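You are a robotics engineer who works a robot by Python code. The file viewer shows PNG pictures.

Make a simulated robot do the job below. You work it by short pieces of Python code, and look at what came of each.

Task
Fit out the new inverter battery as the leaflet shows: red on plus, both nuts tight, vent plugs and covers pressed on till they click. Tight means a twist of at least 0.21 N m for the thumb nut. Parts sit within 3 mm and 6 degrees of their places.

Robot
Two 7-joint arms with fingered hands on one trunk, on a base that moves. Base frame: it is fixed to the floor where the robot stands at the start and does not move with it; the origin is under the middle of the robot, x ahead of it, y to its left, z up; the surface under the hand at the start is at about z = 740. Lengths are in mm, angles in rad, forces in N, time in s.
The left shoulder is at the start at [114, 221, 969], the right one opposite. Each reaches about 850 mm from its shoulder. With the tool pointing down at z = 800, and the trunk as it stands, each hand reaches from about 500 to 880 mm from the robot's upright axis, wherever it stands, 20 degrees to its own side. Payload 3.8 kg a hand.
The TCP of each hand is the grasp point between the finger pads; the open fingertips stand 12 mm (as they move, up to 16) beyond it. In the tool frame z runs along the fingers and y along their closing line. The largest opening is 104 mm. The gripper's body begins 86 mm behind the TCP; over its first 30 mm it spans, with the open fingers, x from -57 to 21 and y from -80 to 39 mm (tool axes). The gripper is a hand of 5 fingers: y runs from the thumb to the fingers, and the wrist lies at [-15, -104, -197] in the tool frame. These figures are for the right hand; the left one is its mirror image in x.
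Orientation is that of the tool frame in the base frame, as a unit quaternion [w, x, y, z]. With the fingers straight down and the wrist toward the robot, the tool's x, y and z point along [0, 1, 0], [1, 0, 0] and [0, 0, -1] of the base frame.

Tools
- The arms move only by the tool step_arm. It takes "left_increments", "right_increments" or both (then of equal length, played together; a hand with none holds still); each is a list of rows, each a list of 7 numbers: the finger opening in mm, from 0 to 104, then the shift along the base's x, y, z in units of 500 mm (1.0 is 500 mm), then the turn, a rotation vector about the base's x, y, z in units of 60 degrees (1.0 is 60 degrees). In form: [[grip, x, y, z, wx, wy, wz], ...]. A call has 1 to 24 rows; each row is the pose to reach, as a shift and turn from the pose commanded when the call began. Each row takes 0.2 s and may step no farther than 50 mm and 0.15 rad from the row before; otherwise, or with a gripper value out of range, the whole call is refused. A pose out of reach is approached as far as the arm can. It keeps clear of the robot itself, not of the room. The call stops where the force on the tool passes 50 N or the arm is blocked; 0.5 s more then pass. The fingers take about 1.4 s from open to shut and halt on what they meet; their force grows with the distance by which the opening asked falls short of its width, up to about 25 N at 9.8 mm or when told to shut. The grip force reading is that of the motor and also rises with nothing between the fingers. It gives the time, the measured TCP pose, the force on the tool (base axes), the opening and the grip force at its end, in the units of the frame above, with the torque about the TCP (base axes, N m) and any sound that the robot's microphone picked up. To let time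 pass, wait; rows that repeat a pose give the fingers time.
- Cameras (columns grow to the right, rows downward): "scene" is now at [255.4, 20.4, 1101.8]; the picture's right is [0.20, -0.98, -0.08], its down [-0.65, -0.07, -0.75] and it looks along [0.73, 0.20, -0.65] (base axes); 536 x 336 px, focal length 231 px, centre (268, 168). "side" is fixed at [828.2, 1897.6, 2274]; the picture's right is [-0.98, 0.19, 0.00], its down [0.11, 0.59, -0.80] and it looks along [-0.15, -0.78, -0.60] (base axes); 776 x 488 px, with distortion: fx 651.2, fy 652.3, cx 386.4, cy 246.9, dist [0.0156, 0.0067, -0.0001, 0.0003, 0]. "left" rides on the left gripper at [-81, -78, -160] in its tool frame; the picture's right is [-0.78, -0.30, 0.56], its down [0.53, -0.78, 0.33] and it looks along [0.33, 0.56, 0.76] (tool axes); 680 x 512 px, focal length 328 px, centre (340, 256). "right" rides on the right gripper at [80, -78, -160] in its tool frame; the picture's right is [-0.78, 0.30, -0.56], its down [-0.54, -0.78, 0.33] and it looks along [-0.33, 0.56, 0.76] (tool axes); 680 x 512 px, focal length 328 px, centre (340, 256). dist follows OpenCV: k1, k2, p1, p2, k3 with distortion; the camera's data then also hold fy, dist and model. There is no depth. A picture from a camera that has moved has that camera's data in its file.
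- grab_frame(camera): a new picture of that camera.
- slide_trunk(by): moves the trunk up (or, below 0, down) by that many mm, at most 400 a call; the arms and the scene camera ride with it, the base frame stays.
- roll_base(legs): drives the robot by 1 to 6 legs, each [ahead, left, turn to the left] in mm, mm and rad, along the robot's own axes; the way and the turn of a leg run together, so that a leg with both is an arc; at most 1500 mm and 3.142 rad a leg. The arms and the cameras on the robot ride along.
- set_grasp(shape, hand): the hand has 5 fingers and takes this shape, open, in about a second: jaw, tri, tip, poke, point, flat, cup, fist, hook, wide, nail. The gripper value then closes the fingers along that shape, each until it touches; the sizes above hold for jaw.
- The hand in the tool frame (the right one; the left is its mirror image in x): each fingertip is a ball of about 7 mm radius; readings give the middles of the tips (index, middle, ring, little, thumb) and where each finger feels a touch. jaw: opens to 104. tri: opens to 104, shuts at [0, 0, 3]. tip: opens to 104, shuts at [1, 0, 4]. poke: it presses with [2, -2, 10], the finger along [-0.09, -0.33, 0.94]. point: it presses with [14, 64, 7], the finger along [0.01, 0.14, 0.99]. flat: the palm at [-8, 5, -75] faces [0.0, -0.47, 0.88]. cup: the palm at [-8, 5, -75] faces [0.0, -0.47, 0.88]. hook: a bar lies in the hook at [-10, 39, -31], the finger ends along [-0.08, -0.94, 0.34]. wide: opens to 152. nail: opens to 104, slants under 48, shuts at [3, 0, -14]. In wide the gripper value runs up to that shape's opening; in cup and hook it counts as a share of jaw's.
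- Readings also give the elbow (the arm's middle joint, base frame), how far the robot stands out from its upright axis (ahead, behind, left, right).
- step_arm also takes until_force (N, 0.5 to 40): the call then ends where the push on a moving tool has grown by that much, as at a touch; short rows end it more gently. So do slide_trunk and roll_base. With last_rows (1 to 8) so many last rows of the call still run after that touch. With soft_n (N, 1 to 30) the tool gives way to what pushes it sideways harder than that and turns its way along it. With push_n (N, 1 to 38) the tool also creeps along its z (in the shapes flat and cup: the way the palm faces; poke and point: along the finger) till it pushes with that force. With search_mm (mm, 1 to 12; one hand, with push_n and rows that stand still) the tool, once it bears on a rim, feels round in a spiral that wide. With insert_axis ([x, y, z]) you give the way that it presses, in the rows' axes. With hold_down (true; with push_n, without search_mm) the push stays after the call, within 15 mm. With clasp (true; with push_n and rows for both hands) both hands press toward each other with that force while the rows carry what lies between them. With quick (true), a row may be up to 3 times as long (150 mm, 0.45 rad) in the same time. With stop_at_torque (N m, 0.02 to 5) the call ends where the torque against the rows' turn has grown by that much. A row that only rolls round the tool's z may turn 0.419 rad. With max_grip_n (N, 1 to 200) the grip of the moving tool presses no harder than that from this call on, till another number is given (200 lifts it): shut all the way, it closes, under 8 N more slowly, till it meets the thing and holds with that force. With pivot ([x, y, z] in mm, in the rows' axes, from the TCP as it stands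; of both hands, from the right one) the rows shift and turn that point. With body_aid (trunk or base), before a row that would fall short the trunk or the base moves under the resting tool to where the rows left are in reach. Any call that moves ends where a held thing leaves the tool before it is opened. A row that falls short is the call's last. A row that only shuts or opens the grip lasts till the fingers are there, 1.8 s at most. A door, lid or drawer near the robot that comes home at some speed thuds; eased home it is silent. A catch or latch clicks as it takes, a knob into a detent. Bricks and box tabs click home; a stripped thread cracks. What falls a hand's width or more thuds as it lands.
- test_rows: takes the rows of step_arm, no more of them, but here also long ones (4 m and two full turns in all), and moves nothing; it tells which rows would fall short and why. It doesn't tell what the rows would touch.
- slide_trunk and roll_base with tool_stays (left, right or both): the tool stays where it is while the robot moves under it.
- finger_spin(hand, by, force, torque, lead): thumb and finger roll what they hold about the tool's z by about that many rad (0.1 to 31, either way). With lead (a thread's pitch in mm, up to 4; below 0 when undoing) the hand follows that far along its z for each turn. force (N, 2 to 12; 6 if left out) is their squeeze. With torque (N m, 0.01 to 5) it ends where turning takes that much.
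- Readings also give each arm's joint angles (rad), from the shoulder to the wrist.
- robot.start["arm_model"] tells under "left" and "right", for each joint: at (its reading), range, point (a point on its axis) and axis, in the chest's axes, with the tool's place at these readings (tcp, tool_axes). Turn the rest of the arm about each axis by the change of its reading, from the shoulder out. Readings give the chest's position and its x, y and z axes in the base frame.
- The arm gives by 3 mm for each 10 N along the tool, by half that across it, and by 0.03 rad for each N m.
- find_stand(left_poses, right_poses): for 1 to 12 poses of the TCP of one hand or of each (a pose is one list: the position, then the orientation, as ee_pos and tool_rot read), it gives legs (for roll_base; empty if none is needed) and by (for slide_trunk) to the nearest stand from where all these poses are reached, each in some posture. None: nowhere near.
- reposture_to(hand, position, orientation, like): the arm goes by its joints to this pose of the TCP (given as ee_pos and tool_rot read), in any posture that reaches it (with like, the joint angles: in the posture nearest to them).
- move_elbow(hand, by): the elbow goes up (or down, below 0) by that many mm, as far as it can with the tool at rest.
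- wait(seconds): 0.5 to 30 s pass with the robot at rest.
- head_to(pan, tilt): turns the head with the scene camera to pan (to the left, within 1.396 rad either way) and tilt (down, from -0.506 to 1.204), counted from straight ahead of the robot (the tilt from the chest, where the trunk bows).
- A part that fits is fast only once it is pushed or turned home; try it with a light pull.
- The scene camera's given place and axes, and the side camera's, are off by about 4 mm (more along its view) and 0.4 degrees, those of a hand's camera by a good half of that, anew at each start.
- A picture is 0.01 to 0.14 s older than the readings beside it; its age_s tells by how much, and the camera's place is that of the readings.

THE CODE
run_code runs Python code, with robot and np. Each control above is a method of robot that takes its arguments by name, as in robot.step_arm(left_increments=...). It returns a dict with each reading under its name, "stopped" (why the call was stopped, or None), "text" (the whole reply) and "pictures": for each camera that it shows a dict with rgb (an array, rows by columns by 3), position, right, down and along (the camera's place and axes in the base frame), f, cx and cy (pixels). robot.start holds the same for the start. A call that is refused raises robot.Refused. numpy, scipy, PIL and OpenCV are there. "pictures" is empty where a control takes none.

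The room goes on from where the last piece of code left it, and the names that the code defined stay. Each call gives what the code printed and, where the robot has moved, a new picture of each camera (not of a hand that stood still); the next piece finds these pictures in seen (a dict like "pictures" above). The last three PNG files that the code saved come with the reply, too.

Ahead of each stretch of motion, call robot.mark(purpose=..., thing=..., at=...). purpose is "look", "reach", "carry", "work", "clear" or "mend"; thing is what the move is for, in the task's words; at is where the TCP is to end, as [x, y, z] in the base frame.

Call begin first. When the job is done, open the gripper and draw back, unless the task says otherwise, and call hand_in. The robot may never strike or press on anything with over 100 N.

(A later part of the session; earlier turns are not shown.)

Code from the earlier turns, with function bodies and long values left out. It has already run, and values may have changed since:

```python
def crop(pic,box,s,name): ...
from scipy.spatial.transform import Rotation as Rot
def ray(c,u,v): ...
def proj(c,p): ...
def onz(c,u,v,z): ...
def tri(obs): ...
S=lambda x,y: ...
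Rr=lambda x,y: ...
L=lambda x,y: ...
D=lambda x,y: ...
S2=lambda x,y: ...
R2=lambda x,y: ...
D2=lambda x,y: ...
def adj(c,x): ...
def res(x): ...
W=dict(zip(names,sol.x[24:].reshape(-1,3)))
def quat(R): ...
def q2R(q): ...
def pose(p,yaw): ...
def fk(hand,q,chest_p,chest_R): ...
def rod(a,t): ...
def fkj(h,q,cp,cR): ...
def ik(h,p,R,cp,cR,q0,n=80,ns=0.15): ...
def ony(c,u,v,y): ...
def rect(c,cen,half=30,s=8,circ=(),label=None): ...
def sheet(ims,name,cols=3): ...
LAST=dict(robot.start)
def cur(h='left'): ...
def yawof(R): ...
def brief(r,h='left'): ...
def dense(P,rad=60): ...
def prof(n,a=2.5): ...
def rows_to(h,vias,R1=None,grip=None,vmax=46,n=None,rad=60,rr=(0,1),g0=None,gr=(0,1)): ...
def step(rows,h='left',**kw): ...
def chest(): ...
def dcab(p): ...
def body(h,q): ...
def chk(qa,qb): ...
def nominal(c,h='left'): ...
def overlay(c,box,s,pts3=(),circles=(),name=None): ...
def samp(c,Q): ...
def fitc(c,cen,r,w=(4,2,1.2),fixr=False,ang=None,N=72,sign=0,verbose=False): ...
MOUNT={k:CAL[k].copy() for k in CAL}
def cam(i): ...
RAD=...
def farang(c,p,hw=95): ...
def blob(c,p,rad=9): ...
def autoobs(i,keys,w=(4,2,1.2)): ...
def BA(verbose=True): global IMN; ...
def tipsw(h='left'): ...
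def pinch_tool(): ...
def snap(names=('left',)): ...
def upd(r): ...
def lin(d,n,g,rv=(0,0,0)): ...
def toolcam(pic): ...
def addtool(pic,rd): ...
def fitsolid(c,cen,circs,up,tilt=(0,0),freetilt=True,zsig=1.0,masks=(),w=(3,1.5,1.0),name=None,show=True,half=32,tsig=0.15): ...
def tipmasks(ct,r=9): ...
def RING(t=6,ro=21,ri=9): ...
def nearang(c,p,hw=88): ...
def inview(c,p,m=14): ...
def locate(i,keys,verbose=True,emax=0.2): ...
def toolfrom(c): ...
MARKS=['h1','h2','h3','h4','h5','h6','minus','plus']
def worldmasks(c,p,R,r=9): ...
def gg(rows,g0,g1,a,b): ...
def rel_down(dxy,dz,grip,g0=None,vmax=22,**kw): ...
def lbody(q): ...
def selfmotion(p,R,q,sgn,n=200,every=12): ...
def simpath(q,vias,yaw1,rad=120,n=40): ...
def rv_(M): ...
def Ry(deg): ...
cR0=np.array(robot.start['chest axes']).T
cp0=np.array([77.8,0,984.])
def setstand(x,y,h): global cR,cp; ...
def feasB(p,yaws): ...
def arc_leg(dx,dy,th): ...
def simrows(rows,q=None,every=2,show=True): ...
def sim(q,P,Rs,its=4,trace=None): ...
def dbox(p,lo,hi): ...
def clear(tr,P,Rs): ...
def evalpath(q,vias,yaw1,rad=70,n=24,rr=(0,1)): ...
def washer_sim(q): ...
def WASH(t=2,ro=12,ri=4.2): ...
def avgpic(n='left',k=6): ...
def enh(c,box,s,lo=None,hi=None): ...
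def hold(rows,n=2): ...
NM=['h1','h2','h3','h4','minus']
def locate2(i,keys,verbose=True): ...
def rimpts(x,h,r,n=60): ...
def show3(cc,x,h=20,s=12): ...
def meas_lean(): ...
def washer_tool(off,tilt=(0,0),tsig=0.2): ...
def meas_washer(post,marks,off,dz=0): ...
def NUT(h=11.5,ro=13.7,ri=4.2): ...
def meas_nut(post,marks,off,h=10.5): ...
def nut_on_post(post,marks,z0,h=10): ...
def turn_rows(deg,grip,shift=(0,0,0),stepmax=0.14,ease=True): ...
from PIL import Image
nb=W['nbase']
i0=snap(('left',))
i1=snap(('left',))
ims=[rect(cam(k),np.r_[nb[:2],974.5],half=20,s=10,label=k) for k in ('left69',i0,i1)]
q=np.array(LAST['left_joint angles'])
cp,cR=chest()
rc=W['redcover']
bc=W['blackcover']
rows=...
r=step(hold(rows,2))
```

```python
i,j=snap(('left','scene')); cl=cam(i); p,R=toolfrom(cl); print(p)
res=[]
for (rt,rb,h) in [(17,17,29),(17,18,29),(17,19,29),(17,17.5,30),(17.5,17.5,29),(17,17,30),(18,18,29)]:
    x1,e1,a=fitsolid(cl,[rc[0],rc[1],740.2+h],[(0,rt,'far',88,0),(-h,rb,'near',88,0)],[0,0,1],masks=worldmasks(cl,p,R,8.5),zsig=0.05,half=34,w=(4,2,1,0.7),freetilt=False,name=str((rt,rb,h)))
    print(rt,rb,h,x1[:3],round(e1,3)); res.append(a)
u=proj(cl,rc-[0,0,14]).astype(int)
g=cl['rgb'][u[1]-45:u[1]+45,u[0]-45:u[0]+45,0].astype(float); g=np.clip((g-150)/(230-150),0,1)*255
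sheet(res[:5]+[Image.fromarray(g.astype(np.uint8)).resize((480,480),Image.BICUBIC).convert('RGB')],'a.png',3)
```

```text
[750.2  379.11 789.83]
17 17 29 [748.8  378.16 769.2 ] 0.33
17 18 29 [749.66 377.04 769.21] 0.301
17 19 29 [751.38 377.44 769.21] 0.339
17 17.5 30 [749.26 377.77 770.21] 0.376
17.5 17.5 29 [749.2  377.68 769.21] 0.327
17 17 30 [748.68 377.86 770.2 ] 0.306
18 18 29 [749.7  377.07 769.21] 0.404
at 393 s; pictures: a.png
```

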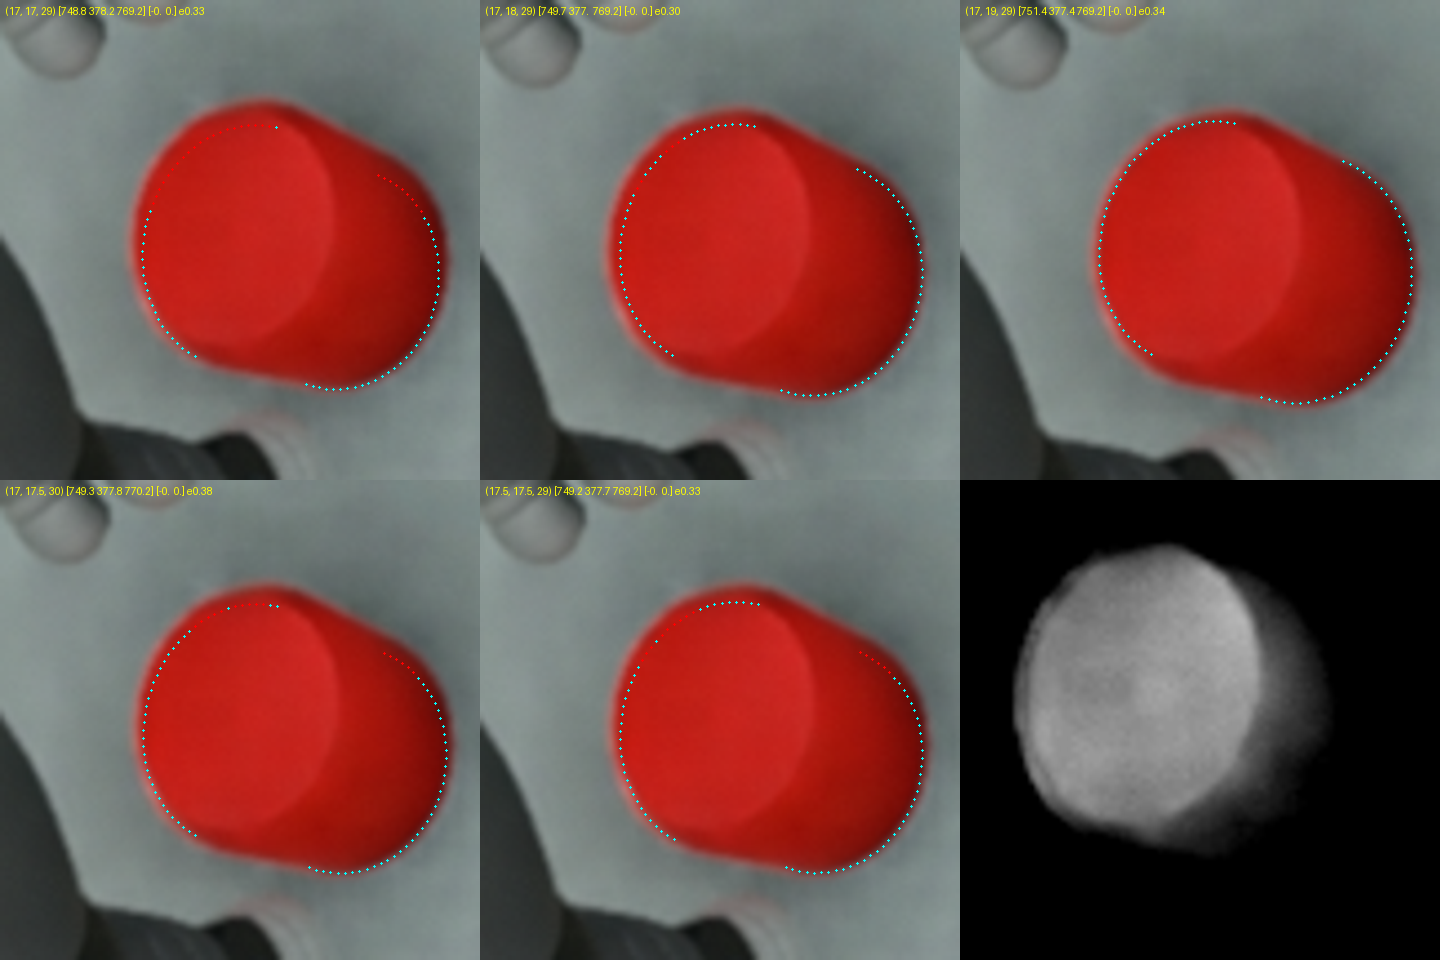

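```python
def COV(rb=19.5,ch=3,H=30,rt=17): return [(-ch,rb,'far',88,0),(-H,rb,'near',88,0),(0,rt,'near',70,0)]
res=[]
for rb in (19,19.5,20):
  for ch in (2,3,4):
    for H in (29,30,31):
        x1,e1,a=fitsolid(cl,[rc[0],rc[1],740.2+H],COV(rb,ch,H),[0,0,1],masks=worldmasks(cl,p,R,8.5),zsig=0.05,half=34,w=(3,1.5,1),freetilt=False,name=str((rb,ch,H)))
        res.append((e1,rb,ch,H,x1[:3],a))
res.sort(key=lambda t:t[0])
for t in res[:6]: print(t[:5])
sheet([t[5] for t in res[:3]],'a.png',3)
```

```text
(np.float64(0.16742670394158574), 19, 3, 30, array([750.79, 377.19, 770.2 ]))
(np.float64(0.1713577026678687), 19, 2, 29, array([750.78, 377.19, 769.2 ]))
(np.float64(0.18362613836414193), 19, 3, 31, array([750.64, 377.17, 771.19]))
(np.float64(0.19434454466790332), 19, 2, 30, array([750.64, 377.16, 770.19]))
(np.float64(0.2116064601242349), 19, 3, 29, array([750.8 , 377.25, 769.21]))
(np.float64(0.2814845753445052), 19, 4, 31, array([750.83, 377.22, 771.2 ]))
at 393 s; pictures: a.png
```

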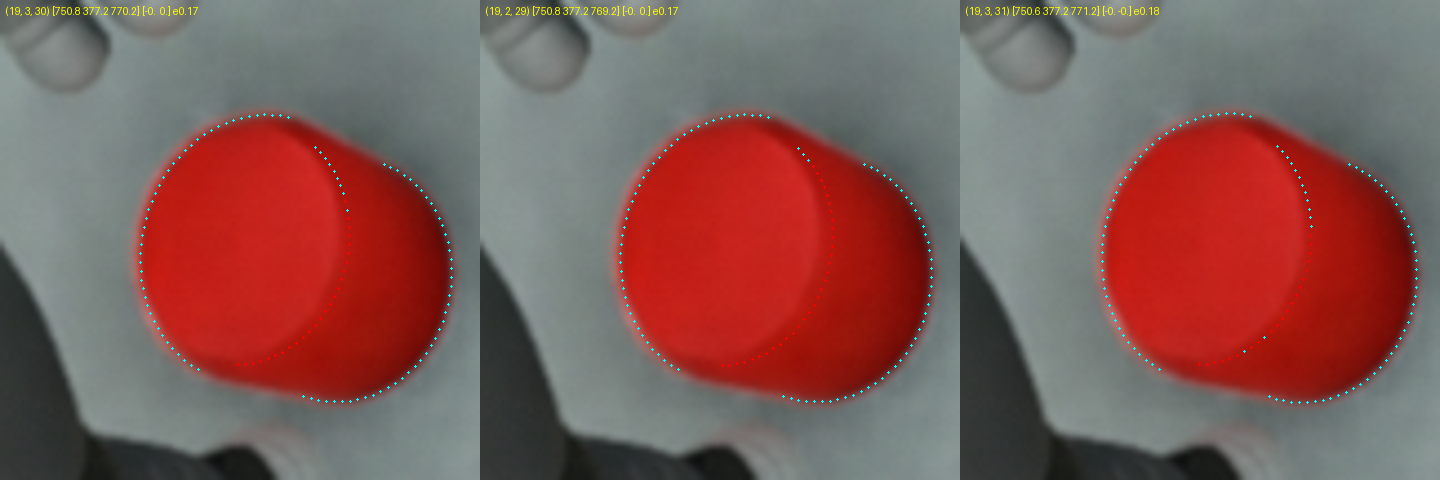

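```python
COVER=COV(19,3.5,31.5,16.7)
d=(np.array([750.7,377.2,0])-p-R@np.array([0.2,0.2,0]))[:2]; print(d)
r=rel_down(d,763.5-p[2],52,g0=56,vmax=11)
assert r['stopped'] is None
i=snap(('left',)); cl=cam(i); p,R=toolfrom(cl)
x1,e1,a=fitsolid(cl,[750.7,377.2,771.7],COVER,[0,0,1],masks=worldmasks(cl,p,R,8.5),zsig=0.05,half=34,w=(3,1.5,1),freetilt=False)
print(x1,e1,'tool',R.T@(x1[:3]-p)); a.save('a.png')
```

```text
[ 0.24 -2.04]
t=394.5 stop=None p=[749.9 378.1 763.3] yaw=-18.0 tilt=[0.28 0.2 ] F=[-0.6, 0.9, -0.2] T=[0.01, 0.03, -0.01] open=52.5 gf=0.0
    {"left joints allow a turn about the tool's z of": [0.698, -2.967]}
[748.85 379.23 771.7    0.     0.  ] 0.2998398356566963 tool [ 0.06 -0.22 -8.05]
at 395 s; pictures: scene, left, side, a.png
```

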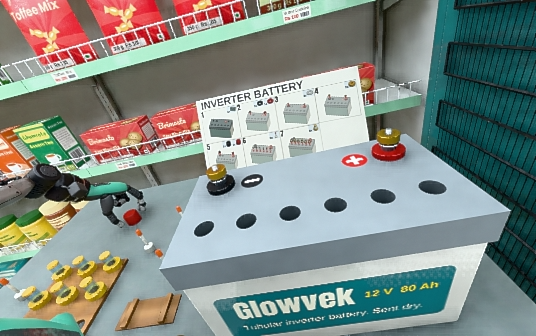

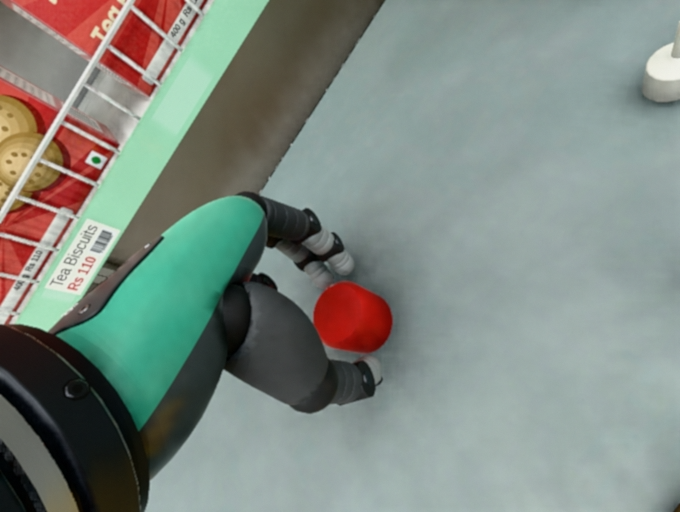

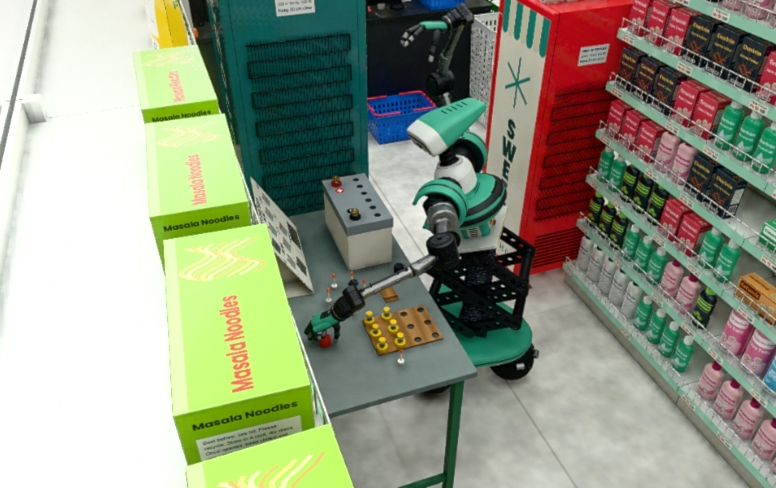

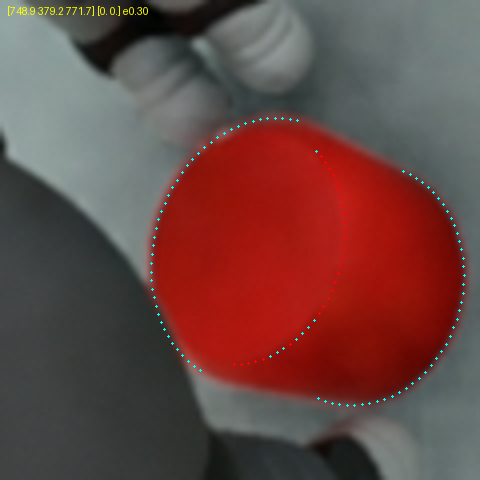

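```python
r=step([[0,0,0,0,0,0,0]]*2,max_grip_n=20); print(r['left_fingertips'], r.get('left_touch'))
assert r['left_grip_force']>8 and r['left_opening']>28
pb=W['pbase']
robot.mark(purpose='carry',thing='red cover to the plus post',at=[pb[0],pb[1],975])
rows=rows_to('left',[[748,378,840],[690,200,1030],[625,-60,1065],[pb[0],pb[1],1060],[pb[0],pb[1],1012]],Ry(-38),grip=0,vmax=47,rad=80); print(len(rows))
r=step(hold(rows,min(2,24-len(rows)))); print(r['left_fingertips'], r.get('left_touch'),r['left_joint angles'])
def meas_cov(post,marks,off,verbose=True):
    i,j=snap(('left','scene'))
    cl=locate(i,marks,verbose=False); cs=locate(j,MARKS,verbose=False); p,R=toolfrom(cl); g=p+R@off
    tips=np.array(LAST['left_fingertips'])[[0,1,4]]@R.T+p
    mk=lambda c,r:[tuple(proj(c,a))+(r*c['f']/((a-c['position'])@c['along']),) for a in tips]
    x1,e1,a=fitsolid(cl,g,COVER,[0,0,1],masks=mk(cl,8.5),zsig=0.05,half=34,w=(2,1.2,0.8),tsig=0.05)
    x2,e2,b=fitsolid(cs,x1[:3],COVER[:2],[0,0,1],masks=mk(cs,7.5),zsig=1,half=40,w=(1.2,0.8,0.6),freetilt=False)
    m=[0,0,17]; t,rs=tri([(cl,*proj(cl,x1[:3]-m)),(cs,*proj(cs,x2[:3]-m))]); t=t+m
    bot=x1[:3]+Rot.from_rotvec([x1[3],x1[4],0]).apply([0,0,-31.5])
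    pb=W[post]; sheet([a,b],'a.png',2)
    print('tcp',p,'top',x1[:3],'tilt',np.degrees(x1[3:]),'tool',R.T@(x1[:3]-p),'d(bottom)',(pb-bot)[:2],'e',e1,e2); print('  stereo',t,rs,'tool',R.T@(t-p),'d',(pb-t)[:2]); return (pb-bot)[:2],(pb-t)[:2],p
dh,ds,p=meas_cov('pbase',['h4','h5','h6'],np.array([0.1,0,-8.0]))
```

```text
t=396.1 stop=None p=[749.8 378.3 763.3] yaw=-18.0 tilt=[0.28 0.2 ] F=[-0.3, -0.7, 0.8] T=[-0.02, 0.01, -0.01] open=29.7 gf=19.9
    {'left_mean force': [-0.1, 0.08, 0.15], 'left_touch': [[-7.3, 15.9, 3.7], [7.0, 16.8, 3.0], None, None, [-0.9, -20.0, 3.0]], 'right_mean force': [-0.19, -0.11, 0.07], "left joints allow a turn about the tool's z of": [0.698, -2.967]}
[[-8.8, 20.7, 4.3], [9.1, 20.6, 3.0], [25.3, -6.7, -59.0], [36.7, -7.6, -63.8], [-0.8, -24.9, 3.2]] [[-7.3, 15.9, 3.7], [7.0, 16.8, 3.0], None, None, [-0.9, -20.0, 3.0]]
20
t=400.6 stop=None p=[ 621.4 -264.3 1012.1] yaw=-37.8 tilt=[-0.21 -0.1 ] F=[-0.3, -0.2, -0.1] T=[0.05, 0.0, 0.02] open=27.6 gf=19.8
    {'left_mean force': [0.37, 0.05, -0.36], 'left_touch': [[-9.0, 16.4, 4.3], [6.2, 17.0, 4.2], None, None, [-0.9, -19.9, 3.2]], 'right_mean force': [-0.11, 0.08, -0.09], "left joints allow a turn about the tool's z of": [1.92, -0.873]}
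[[-9.3, 20.5, 4.1], [7.9, 20.1, 3.8], [25.1, -4.0, -64.7], [37.1, -4.8, -70.1], [0.4, -25.5, 2.9]] [[-9.0, 16.4, 4.3], [6.2, 17.0, 4.2], None, None, [-0.9, -19.9, 3.2]] [-0.054, 2.407, 0.944, 1.902, 1.918, -1.124, 0.838]
tcp [ 621.23 -262.94 1013.34] top [ 621.08 -262.74 1021.34] tilt [-0.51  1.6 ] tool [ 0.04 -0.23 -8.  ] d(bottom) [ 2.15 -0.29] e 0.18126819780896813 0.16364871441473397
  stereo [ 622.16 -262.63 1019.67] [0.1, 0.1] tool [ 0.79  0.56 -6.33] d [ 0.19 -0.68]
at 401 s; pictures: scene, left, side, a.png
```

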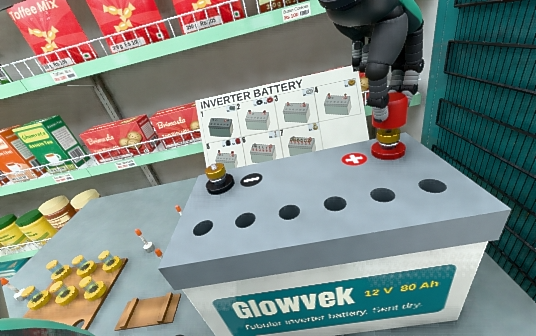

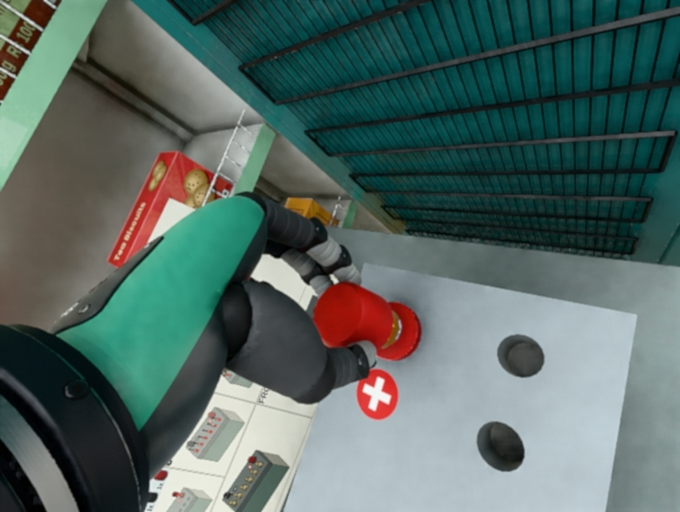

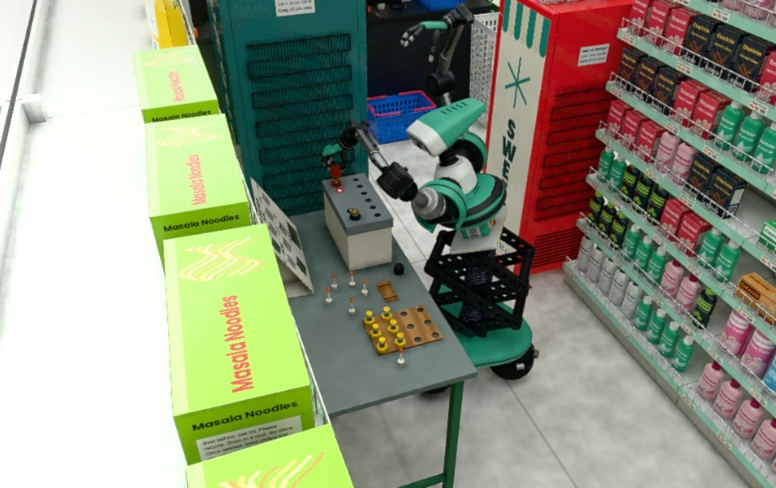

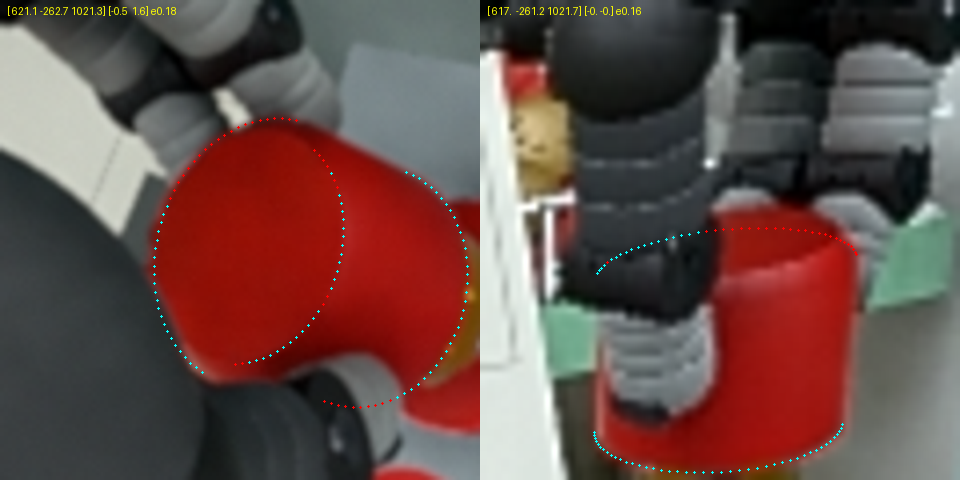

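```python
d=np.array([1.3,-0.4]); n=8
rows=[[0,d[0]/500*min(1,(k+1)/2),d[1]/500*min(1,(k+1)/2),-42*(k+1)/n/500,0,0,0] for k in range(n)]
r=step(rows,until_force=4); print(r['left_fingertips'], r.get('left_touch'))
dh,ds,p=meas_cov('pbase',['h4','h5','h6'],np.array([0.1,0,-7.6]))
```

```text
t=403.0 stop=stopped in row 8 (left hand): the force on the tool changed by as much as was asked; the commanded pose now lies on the row's line, as far along as the tool got p=[ 623.7 -263.5  977.1] yaw=-37.7 tilt=[-0.21 -0.1 ] F=[0.7, 0.8, -0.8] T=[0.01, -0.03, 0.0] open=27.0 gf=19.8
    {'left_touch': [[-8.3, 17.0, 3.9], [5.6, 17.3, 5.4], None, None, [-1.3, -19.6, 2.3]], "left joints allow a turn about the tool's z of": [1.92, -0.873], 'heard': 'snap', 'stopped in row 8 (left hand)': "the force on the tool changed by as much as was asked; the commanded pose now lies on the row's line, as far along as the tool got"}
[[-9.0, 20.6, 4.0], [7.9, 20.1, 3.8], [25.1, -4.0, -64.7], [37.1, -4.8, -70.1], [-1.1, -23.5, 3.1]] [[-8.3, 17.0, 3.9], [5.6, 17.3, 5.4], None, None, [-1.3, -19.6, 2.3]]
tcp [ 622.67 -263.16  977.26] top [ 622.57 -263.61  984.86] tilt [-2.74  3.28] tool [-0.45  0.21 -7.6 ] d(bottom) [1.58 1.8 ] e 0.22068530983543386 0.24703787935738356
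  stereo [ 624.05 -263.23  982.89] [0.2, 0.2] tool [ 0.76  1.14 -5.63] d [-1.7  -0.08]
at 403 s; pictures: scene, left, side, a.png
```

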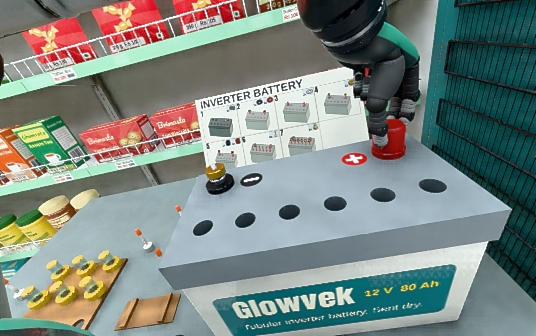

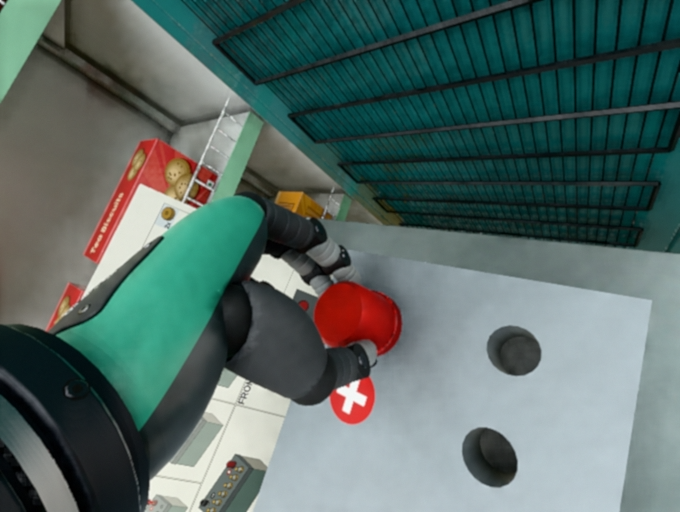

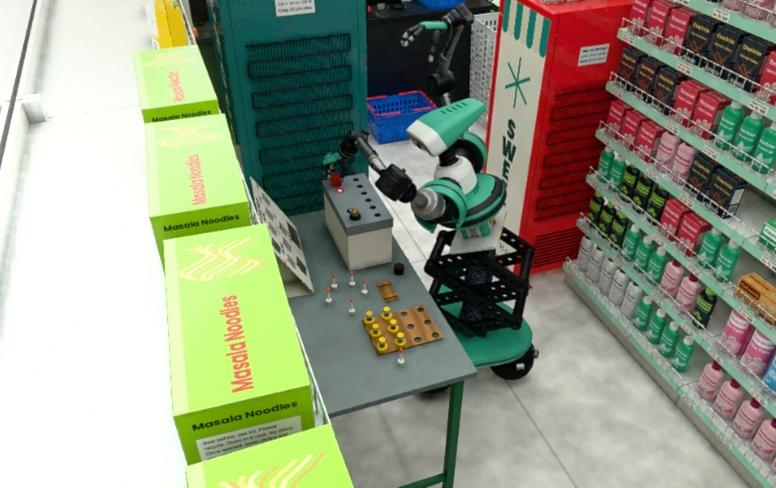

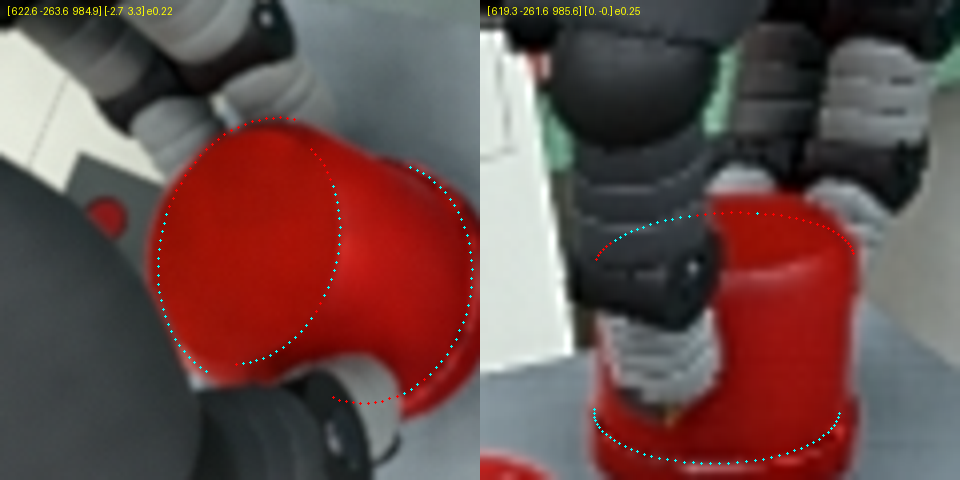

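```python
robot.mark(purpose='work',thing='red cover',at=[622.5,-263.3,978])
r=step(lin([0,0,4],4,0),until_force=2.5); print(r['left_fingertips'])
dh,ds,p=meas_cov('pbase',['h4','h5','h6'],np.array([0.1,0,-7.0]))
```

```text
t=404.1 stop=stopped in row 3 (left hand): the force on the tool changed by as much as was asked; the commanded pose now lies on the row's line, as far along as the tool got p=[ 623.5 -263.5  977.3] yaw=-37.7 tilt=[-0.31 -0.15] F=[1.4, 0.2, -2.0] T=[-0.01, -0.06, 0.02] open=27.6 gf=19.8
    {'left_touch': [[-8.2, 16.7, 4.2], [6.3, 17.1, 5.1], None, None, [-1.9, -20.0, 2.9]], "left joints allow a turn about the tool's z of": [2.094, -0.873], 'stopped in row 3 (left hand)': "the force on the tool changed by as much as was asked; the commanded pose now lies on the row's line, as far along as the tool got"}
[[-9.0, 20.6, 4.0], [7.9, 20.1, 3.8], [25.1, -4.0, -64.7], [37.1, -4.8, -70.1], [-1.1, -23.5, 3.1]]
tcp [ 622.55 -263.2   977.37] top [ 622.87 -263.58  984.37] tilt [-2.78  3.4 ] tool [-0.13  0.5  -7.  ] d(bottom) [1.35 1.79] e 0.17255806265877657 0.1812738836728038
  stereo [ 624.16 -263.13  982.78] [0.3, 0.3] tool [ 1.02  1.25 -5.42] d [-1.81 -0.18]
at 404 s; pictures: scene, side, a.png
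```

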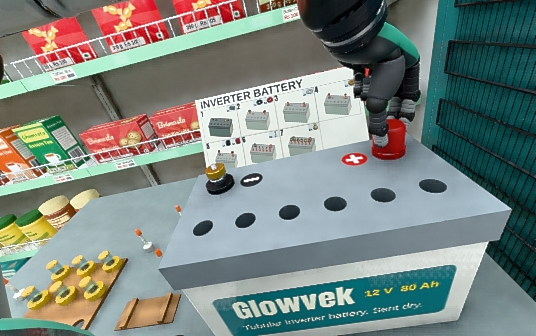

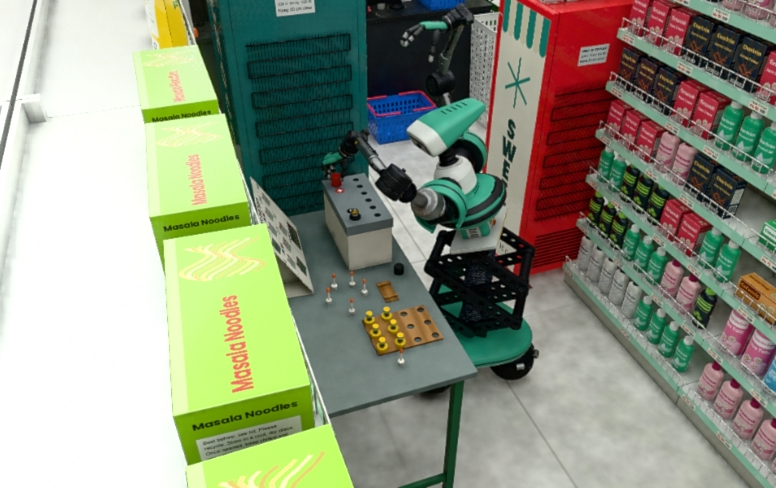

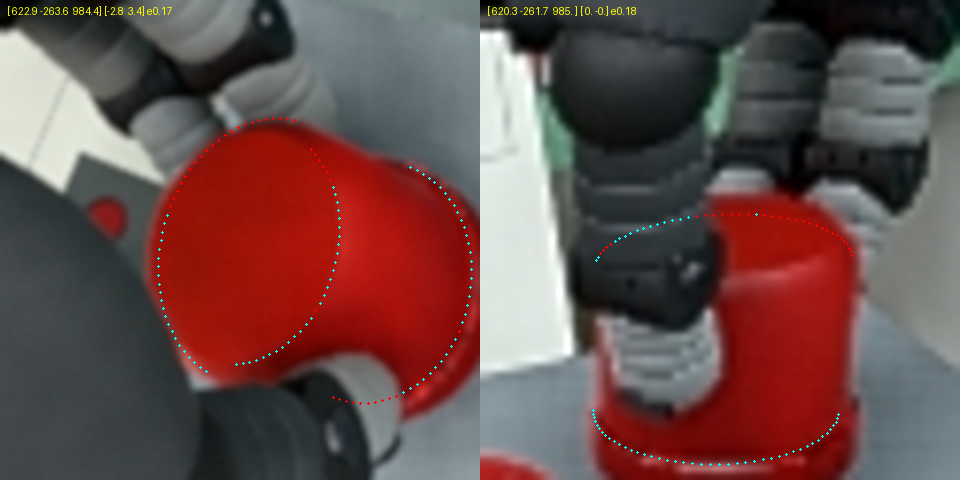

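```python
cp,cR=chest(); print(cp0,cR0)
sd=adj(seen['side'],MOUNT['side']) if 'side' in MOUNT else seen['side']
for nm,uv in dict(red1=(493,277),red2=(575,267),shelf1=(565,272),shelf2=(700,430),tleg=(450,487),teal=(370,200)).items():
    print(nm,onz(sd,*uv,0).round())
def pq(p,yw): return list(map(float,p))+list(map(float,quat(Ry(yw))))
poses=[pq([439.6,60.5,763],-30),pq([584.6,-26.5,977],-15),pq(W['h1']+[0,0,35],-15),pq(W['h6']+[0,0,35],-40),pq(W['h6']+[0,0,110],-40),pq([713,184,797],5),pq([685,110,797],0),pq([523,511,797],30),pq([571,441,783],25),pq([530,303,783],10)]
print(robot.find_stand(left_poses=poses)['text'])
```

```text
[ 77.8   0.  984. ] [[ 0.93  0.    0.37]
 [ 0.    1.    0.  ]
 [-0.37 -0.    0.93]]
red1 [-246. -686.    0.]
red2 [-721. -685.    0.]
shelf1 [-649. -654.    0.]
shelf2 [-785.  437.    0.]
tleg [318. 505.   0.]
teal [  287. -1569.     0.]
legs: [[-75.0, 75.0, 0.0]]
by: 200.0
at 404 s; pictures: scene, side
```

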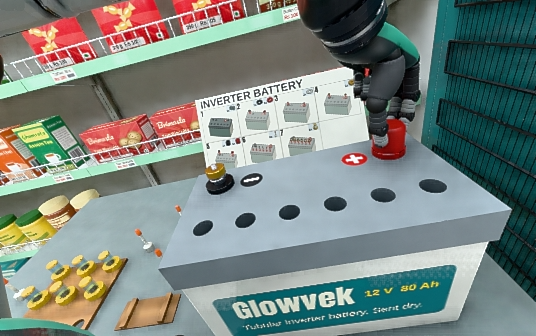

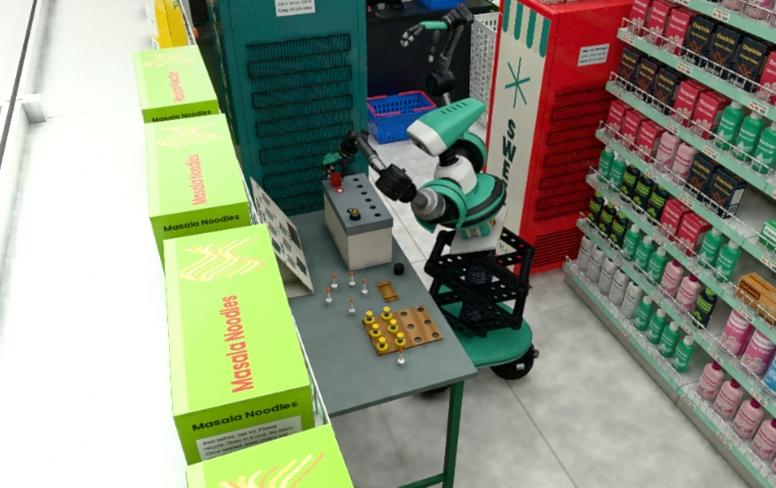

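```python
q0=np.array(LAST['left_joint angles'])
def wd(p,yw):
    sh=cp+cR@[39.6,221,0.2]; return np.linalg.norm(np.array(p,float)+Ry(yw)@[15,-104,-197]-sh)
def azs(p):
    sh=cp+cR@[39.6,221,0.2]; return np.degrees(np.arctan2(p[1]-sh[1],p[0]-sh[0]))
for st in [(-121,-34,-27.7),(-100,-50,-27.7),(-130,-60,-27.7),(-100,-20,-27.7)]:
    setstand(*st); print('stand',st,'sh',(cp+cR@[39.6,221,0.2]).round())
    print('  black',[ (yw,round(wd([439.6,60.5,763],yw))) for yw in (-20,-35,-50)],' h6',[(yw,round(wd(W['h6']+[0,0,z],yw))) for yw,z in ((-35,35),(-35,110),(-15,35),(-15,110))],'f5',round(wd([713,184,800],0)),round(wd([713,184,900],0)),'p5',round(wd([571,441,783],15)),'f6',round(wd([523,511,800],20)))
    q=q0.copy()
    q1,s=evalpath(q,[[470,-50,1060],[420,100,1000],[439.6,75,900],[439.6,60.5,763]],-35); print('  black',s)
    q2,s=evalpath(q1,[[439.6,65,900],[480,70,1040],[584.6,-26.5,1040],[584.6,-26.5,977]],-20); print('  minus',s)
    q3,s=evalpath(q2,[[584,-26,1030],[680,170,1000],[713,184,900],[713,184,800]],0); print('  f5',s)
    q4,s=evalpath(q3,[[713,184,900],[560,80,1080],[543,-286,1080],[543,-286,985]],-30); print('  h6',s)
    q5,s=evalpath(q4,[[543,-286,1050],[500,100,1050],[571,441,900],[571,441,783]],15); print('  p5',s)
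    q6,s=evalpath(q5,[[571,441,860],[500,100,1060],[502,-30,1060],[502,-30,975]],-10); print('  h1',s)
cp,cR=chest()
```

```text
stand (-121, -34, -27.7) sh [ 83. 108. 970.]
  black [(-20, 264), (-35, 281), (-50, 304)]  h6 [(-35, 541), (-35, 574), (-15, 547), (-15, 579)] f5 534 548 p5 500 f6 509
  black err 0.0 elbowclr 155 camclr 126 jump 0.11 q [-0.02  0.91  0.62  2.4   1.05 -1.46  0.25] elb [159. 342. 808.] len 545
  minus err 0.0 elbowclr 154 camclr 125 jump 0.09 q [-0.05  2.18  0.67  1.65  1.77 -1.13  0.63] elb [ 275.  266. 1126.] len 446
  f5 err 0.0 elbowclr 237 camclr 78 jump 0.05 q [-0.35  1.97  0.48  1.28  1.62 -0.81  0.53] elb [ 297.  294. 1045.] len 443
  h6 err 75.2 elbowclr 178 camclr 78 jump 0.55 q [-0.76  2.55  1.55  1.32  1.41 -1.37  0.86] elb [ 356.  121. 1078.] len 772
  p5 err 69.0 elbowclr 169 camclr 208 jump 0.12 q [-0.23  1.08  1.13  1.47  0.99 -1.32  0.16] elb [161. 373. 869.] len 907
  h1 err 0.0 elbowclr 169 camclr 198 jump 0.07 q [-0.33  1.96  1.21  1.97  1.47 -1.54  1.04] elb [ 289.  294. 1066.] len 656
stand (-100, -50, -27.7) sh [104.  92. 970.]
  black [(-20, 244), (-35, 262), (-50, 286)]  h6 [(-35, 517), (-35, 551), (-15, 522), (-15, 556)] f5 517 531 p5 494 f6 508
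  black err 0.0 elbowclr 133 camclr 126 jump 0.11 q [-0.03  0.76  0.69  2.47  1.03 -1.56  0.15] elb [153. 309. 777.] len 555
  minus err 0.0 elbowclr 131 camclr 125 jump 0.10 q [ 0.05  2.1   0.63  1.75  1.74 -1.17  0.66] elb [ 284.  272. 1117.] len 446
  f5 err 0.0 elbowclr 228 camclr 78 jump 0.05 q [-0.2   1.86  0.41  1.38  1.52 -0.86  0.55] elb [ 298.  303. 1033.] len 443
  h6 err 64.6 elbowclr 157 camclr 78 jump 0.66 q [-0.86  2.55  1.73  1.39  1.32 -1.49  0.87] elb [ 384.  102. 1058.] len 772
  p5 err 49.0 elbowclr 159 camclr 209 jump 0.12 q [-0.73  1.09  1.39  1.5   1.22 -1.15  0.21] elb [147. 378. 917.] len 904
  h1 err 0.0 elbowclr 203 camclr 198 jump 0.07 q [-0.78  1.87  1.76  2.06  1.38 -1.72  1.02] elb [ 321.  284. 1021.] len 656
stand (-130, -60, -27.7) sh [ 74.  82. 970.]
  black [(-20, 274), (-35, 293), (-50, 317)]  h6 [(-35, 533), (-35, 566), (-15, 536), (-15, 569)] f5 548 562 p5 523 f6 535
  black err 0.0 elbowclr 160 camclr 126 jump 0.11 q [ 0.    0.83  0.68  2.36  1.07 -1.51  0.12] elb [140. 305. 790.] len 570
  minus err 0.0 elbowclr 159 camclr 125 jump 0.10 q [-0.02  2.13  0.64  1.63  1.77 -1.14  0.57] elb [ 262.  253. 1117.] len 446
  f5 err 0.0 elbowclr 237 camclr 78 jump 0.05 q [-0.38  1.96  0.49  1.19  1.7  -0.79  0.42] elb [ 290.  268. 1041.] len 443
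  h6 err 70.2 elbowclr 145 camclr 78 jump 0.77 q [-0.97  2.55  1.87  1.31  1.22 -1.53  0.77] elb [ 360.   89. 1035.] len 772
  p5 err 44.5 elbowclr 161 camclr 204 jump 0.35 q [-1.06  1.22  1.53  1.34  1.39 -1.01  0.19] elb [143. 367. 959.] len 908
  h1 err 0.0 elbowclr 232 camclr 198 jump 0.08 q [-1.04  1.9   2.02  1.97  1.29 -1.75  0.92] elb [ 301.  265. 1001.] len 656
stand (-100, -20, -27.7) sh [104. 122. 970.]
  black [(-20, 243), (-35, 259), (-50, 281)]  h6 [(-35, 535), (-35, 568), (-15, 542), (-15, 575)] f5 511 526 p5 475 f6 485
  black err 0.0 elbowclr 138 camclr 126 jump 0.11 q [-0.04  0.91  0.61  2.48  1.02 -1.47  0.31] elb [175. 356. 807.] len 528
  minus err 0.0 elbowclr 138 camclr 125 jump 0.09 q [-0.02  2.19  0.67  1.72  1.75 -1.14  0.71] elb [ 292.  281. 1130.] len 446
  f5 err 0.0 elbowclr 233 camclr 78 jump 0.05 q [-0.25  1.91  0.43  1.41  1.51 -0.85  0.64] elb [ 307.  322. 1043.] len 443
  h6 err 96.8 elbowclr 174 camclr 78 jump 0.60 q [-0.81  2.55  1.66  1.33  1.36 -1.45  0.94] elb [ 380.  134. 1070.] len 772
  p5 err 76.6 elbowclr 177 camclr 219 jump 0.12 q [-0.67  1.08  1.35  1.6   1.15 -1.2   0.29] elb [146. 406. 907.] len 908
  h1 err 0.0 elbowclr 196 camclr 198 jump 0.08 q [-0.71  1.96  1.66  2.03  1.39 -1.7   1.09] elb [ 332.  295. 1037.] len 656
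at 404 s; pictures: none, as the robot has not moved
```

```python
def standS(S,h):
    b=np.array(S)-Rot.from_euler('z',h,degrees=True).as_matrix()[:2,:2]@[114.6,221]; return (b[0],b[1],h)
for st in [standS((78,80),-40),standS((78,80),-48),standS((78,40),-40),standS((78,40),-48)]:
    setstand(*st); print('stand',np.round(st),'sh',(cp+cR@[39.6,221,0.2]).round())
    print('  black',[ (yw,round(wd([439.6,60.5,763],yw))) for yw in (-20,-35,-50)],' h6',[(yw,round(wd(W['h6']+[0,0,z],yw))) for yw,z in ((-35,35),(-35,110),(-15,35),(-15,110))],'f5',round(wd([713,184,800],0)),round(wd([713,184,900],0)),'p5',round(wd([571,441,783],15)),'f6',round(wd([523,511,800],20)))
    q=q0.copy()
    q1,s=evalpath(q,[[470,-50,1060],[420,100,1000],[439.6,75,900],[439.6,60.5,763]],-35); print('  black',s)
    q2,s=evalpath(q1,[[439.6,65,900],[480,70,1040],[584.6,-26.5,1040],[584.6,-26.5,977]],-20); print('  minus',s)
    q3,s=evalpath(q2,[[584,-26,1030],[680,170,1000],[713,184,900],[713,184,800]],0); print('  f5',s)
    q4,s=evalpath(q3,[[713,184,900],[560,80,1070],[543,-286,1070],[543,-286,985]],-30); print('  h6',s)
    q5,s=evalpath(q4,[[543,-286,1050],[500,100,1050],[523,511,900],[523,511,797]],15); print('  f6',s)
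    q6,s=evalpath(q5,[[523,511,860],[500,100,1060],[502,-30,1060],[502,-30,975]],-10); print('  h1',s)
    q7,s=evalpath(q6,[[502,-30,1030],[520,200,1000],[571,441,900],[571,441,783]],15); print('  p5',s)
cp,cR=chest()
```

```text
stand [-152.  -16.  -40.] sh [ 78.  80. 970.]
  black [(-20, 271), (-35, 290), (-50, 314)]  h6 [(-35, 529), (-35, 562), (-15, 532), (-15, 566)] f5 545 559 p5 522 f6 534
  black err 0.0 elbowclr 137 camclr 126 jump 0.18 q [-0.11  0.67  0.93  2.37  1.03 -1.58  0.08] elb [141. 287. 772.] len 651
  minus err 0.0 elbowclr 135 camclr 125 jump 0.07 q [-0.05  1.81  0.85  1.65  1.47 -1.42  0.58] elb [ 300.  257. 1045.] len 446
  f5 err 0.0 elbowclr 194 camclr 78 jump 0.05 q [-0.23  1.59  0.67  1.21  1.32 -1.03  0.41] elb [291. 282. 976.] len 443
  h6 err 0.1 elbowclr 194 camclr 78 jump 0.09 q [-0.47  2.49  1.06  1.29  1.68 -1.22  0.75] elb [ 328.   75. 1123.] len 757
  f6 err 0.1 elbowclr 162 camclr 211 jump 0.40 q [-0.23  0.94  1.63  1.24  0.83 -1.47 -0.25] elb [175. 330. 850.] len 955
  h1 err 0.8 elbowclr 162 camclr 198 jump 0.16 q [-0.68  1.68  1.66  1.98  1.31 -1.75  0.93] elb [ 302.  267. 1002.] len 699
  p5 err 0.0 elbowclr 178 camclr 198 jump 0.07 q [-0.54  0.98  1.46  1.35  1.05 -1.27  0.08] elb [162. 347. 883.] len 632
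stand [-163.   17.  -48.] sh [ 78.  80. 970.]
  black [(-20, 271), (-35, 290), (-50, 314)]  h6 [(-35, 529), (-35, 562), (-15, 532), (-15, 566)] f5 545 559 p5 522 f6 534
  black err 0.0 elbowclr 150 camclr 126 jump 0.41 q [-0.35  0.66  1.13  2.37  1.1  -1.47  0.14] elb [138. 313. 801.] len 703
  minus err 0.0 elbowclr 150 camclr 125 jump 0.07 q [-0.36  1.64  1.29  1.65  1.3  -1.58  0.55] elb [ 319.  244. 1001.] len 446
  f5 err 0.0 elbowclr 176 camclr 78 jump 0.05 q [-0.49  1.42  1.09  1.21  1.18 -1.13  0.37] elb [293. 279. 948.] len 443
  h6 err 0.0 elbowclr 176 camclr 78 jump 0.09 q [-0.65  2.31  1.37  1.29  1.42 -1.4   0.75] elb [ 351.   72. 1078.] len 757
  f6 err 0.1 elbowclr 178 camclr 211 jump 0.53 q [-0.58  0.82  1.78  1.24  1.02 -1.37 -0.17] elb [152. 347. 873.] len 955
  h1 err 37.3 elbowclr 183 camclr 198 jump 0.80 q [-0.49  1.57  1.5   1.98  1.25 -1.81  0.91] elb [310. 259. 986.] len 699
  p5 err 0.0 elbowclr 152 camclr 198 jump 0.07 q [-0.37  0.87  1.59  1.35  0.86 -1.4  -0.01] elb [182. 326. 848.] len 632
stand [-152.  -56.  -40.] sh [ 78.  40. 970.]
  black [(-20, 278), (-35, 300), (-50, 325)]  h6 [(-35, 508), (-35, 542), (-15, 509), (-15, 544)] f5 555 569 p5 550 f6 566
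  black err 0.0 elbowclr 163 camclr 126 jump 0.39 q [-0.25  0.65  1.08  2.34  1.14 -1.52 -0.02] elb [117. 265. 786.] len 686
  minus err 0.0 elbowclr 163 camclr 125 jump 0.07 q [-0.25  1.68  1.15  1.67  1.39 -1.52  0.49] elb [ 296.  232. 1010.] len 446
  f5 err 0.0 elbowclr 193 camclr 78 jump 0.06 q [-0.47  1.55  0.96  1.14  1.34 -1.04  0.28] elb [284. 249. 968.] len 443
  h6 err 0.0 elbowclr 192 camclr 78 jump 0.09 q [-0.54  2.32  1.24  1.42  1.54 -1.32  0.75] elb [ 341.   74. 1096.] len 757
  f6 err 0.1 elbowclr 181 camclr 211 jump 0.39 q [-0.36  1.03  1.71  1.01  0.91 -1.39 -0.35] elb [182. 299. 880.] len 955
  h1 err 2.4 elbowclr 181 camclr 198 jump 0.37 q [-0.77  1.57  1.79  2.01  1.32 -1.75  0.84] elb [284. 248. 987.] len 699
  p5 err 0.0 elbowclr 190 camclr 198 jump 0.09 q [-0.62  1.03  1.52  1.17  1.14 -1.21 -0.03] elb [169. 310. 901.] len 632
stand [-163.  -23.  -48.] sh [ 78.  40. 970.]
  black [(-20, 278), (-35, 300), (-50, 325)]  h6 [(-35, 508), (-35, 542), (-15, 509), (-15, 544)] f5 555 569 p5 550 f6 566
  black err 0.1 elbowclr 171 camclr 126 jump 0.41 q [-0.43  0.6   1.25  2.34  1.18 -1.45  0.02] elb [112. 281. 806.] len 737
  minus err 0.0 elbowclr 171 camclr 125 jump 0.07 q [-0.51  1.55  1.51  1.66  1.29 -1.62  0.47] elb [309. 220. 984.] len 446
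  f5 err 0.0 elbowclr 182 camclr 78 jump 0.06 q [-0.67  1.4   1.26  1.14  1.24 -1.1   0.26] elb [286. 246. 951.] len 443
  h6 err 0.0 elbowclr 153 camclr 78 jump 0.09 q [-0.75  2.17  1.57  1.42  1.33 -1.49  0.73] elb [ 359.   64. 1051.] len 757
  f6 err 0.2 elbowclr 153 camclr 211 jump 0.32 q [-0.69  0.9   1.84  1.01  1.1  -1.3  -0.29] elb [165. 311. 899.] len 955
  h1 err 42.3 elbowclr 198 camclr 198 jump 0.20 q [-1.14  1.44  2.16  2.01  1.31 -1.76  0.83] elb [285. 247. 985.] len 699
  p5 err 0.0 elbowclr 201 camclr 198 jump 0.10 q [-0.83  0.91  1.63  1.17  1.23 -1.15 -0.01] elb [164. 316. 916.] len 632
at 404 s; pictures: none, as the robot has not moved
```

```python
robot.mark(purpose='clear',thing='red cover',at=[630,120,1040])
rows=[[56,0,0,0,0,0,0]]*2+rows_to('left',[[623,-263,1035],[625,-150,1050],[632,120,1040]],Ry(-17),grip=56,vmax=46,rad=50)
print(len(rows)); simrows(rows,every=3)
r=step(rows); assert r['stopped'] is None
i=snap(('scene',)); cs=locate(i,MARKS); u=proj(cs,pb+[0,0,24]).astype(int)
cc=[(pb+[0,0,41],16.7),(pb+[0,0,7],19,(255,255,0))]
ca=dict(cs); ca['rgb']=avgpic('scene',4)['rgb']
sheet([overlay(ca,(u[0]-24,u[1]-24,u[0]+24,u[1]+24),10),overlay(ca,(u[0]-24,u[1]-24,u[0]+24,u[1]+24),10,[],cc)],'a.png',2)
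```

```text
14
0 [ 622. -264.  978.] cam [ 511. -280. 1138.] [-0.07  2.39  0.9   1.98  1.85 -1.05  0.9 ] elb [ 475.  134. 1176.] wr [ 549. -187. 1175.]
3 [ 622. -258. 1018.] cam [ 511. -278. 1178.] [-0.03  2.41  0.93  1.9   1.92 -1.14  0.86] elb [ 466.  134. 1184.] wr [ 546. -184. 1215.]
6 [ 624. -137. 1049.] cam [ 516. -169. 1209.] [ 0.21  2.08  0.85  2.02  1.89 -1.39  0.78] elb [ 443.  221. 1133.] wr [ 541.  -72. 1246.]
9 [ 627.   -8. 1045.] cam [ 524.  -51. 1205.] [ 0.46  1.66  0.79  2.09  1.71 -1.76  0.64] elb [ 439.  274. 1025.] wr [ 538.   47. 1242.]
12 [ 630.  108. 1041.] cam [ 532.   54. 1201.] [-0.13  1.41  1.53  2.02  1.57 -1.98  0.41] elb [420. 289. 961.] wr [ 536.  154. 1238.]
13 [ 631.  120. 1040.] cam [ 533.   65. 1200.] [-0.16  1.4   1.57  2.    1.56 -1.99  0.39] elb [417. 290. 958.] wr [ 536.  165. 1238.]
t=408.4 stop=None p=[ 632.3  120.8 1040.6] yaw=-17.4 tilt=[0.09 0.07] F=[0.3, 0.7, 1.1] T=[-0.02, -0.02, 0.0] open=55.8 gf=0.1
    {"left joints allow a turn about the tool's z of": [1.047, -0.175]}
scene77 ['h1', 'h2', 'h3', 'h4', 'h5', 'h6', 'minus', 'plus'] rms px 0.06 corr [ 0.16  0.27 -0.31] [-0.02  0.04 -0.01]
at 408 s; pictures: scene, left, side, a.png
```

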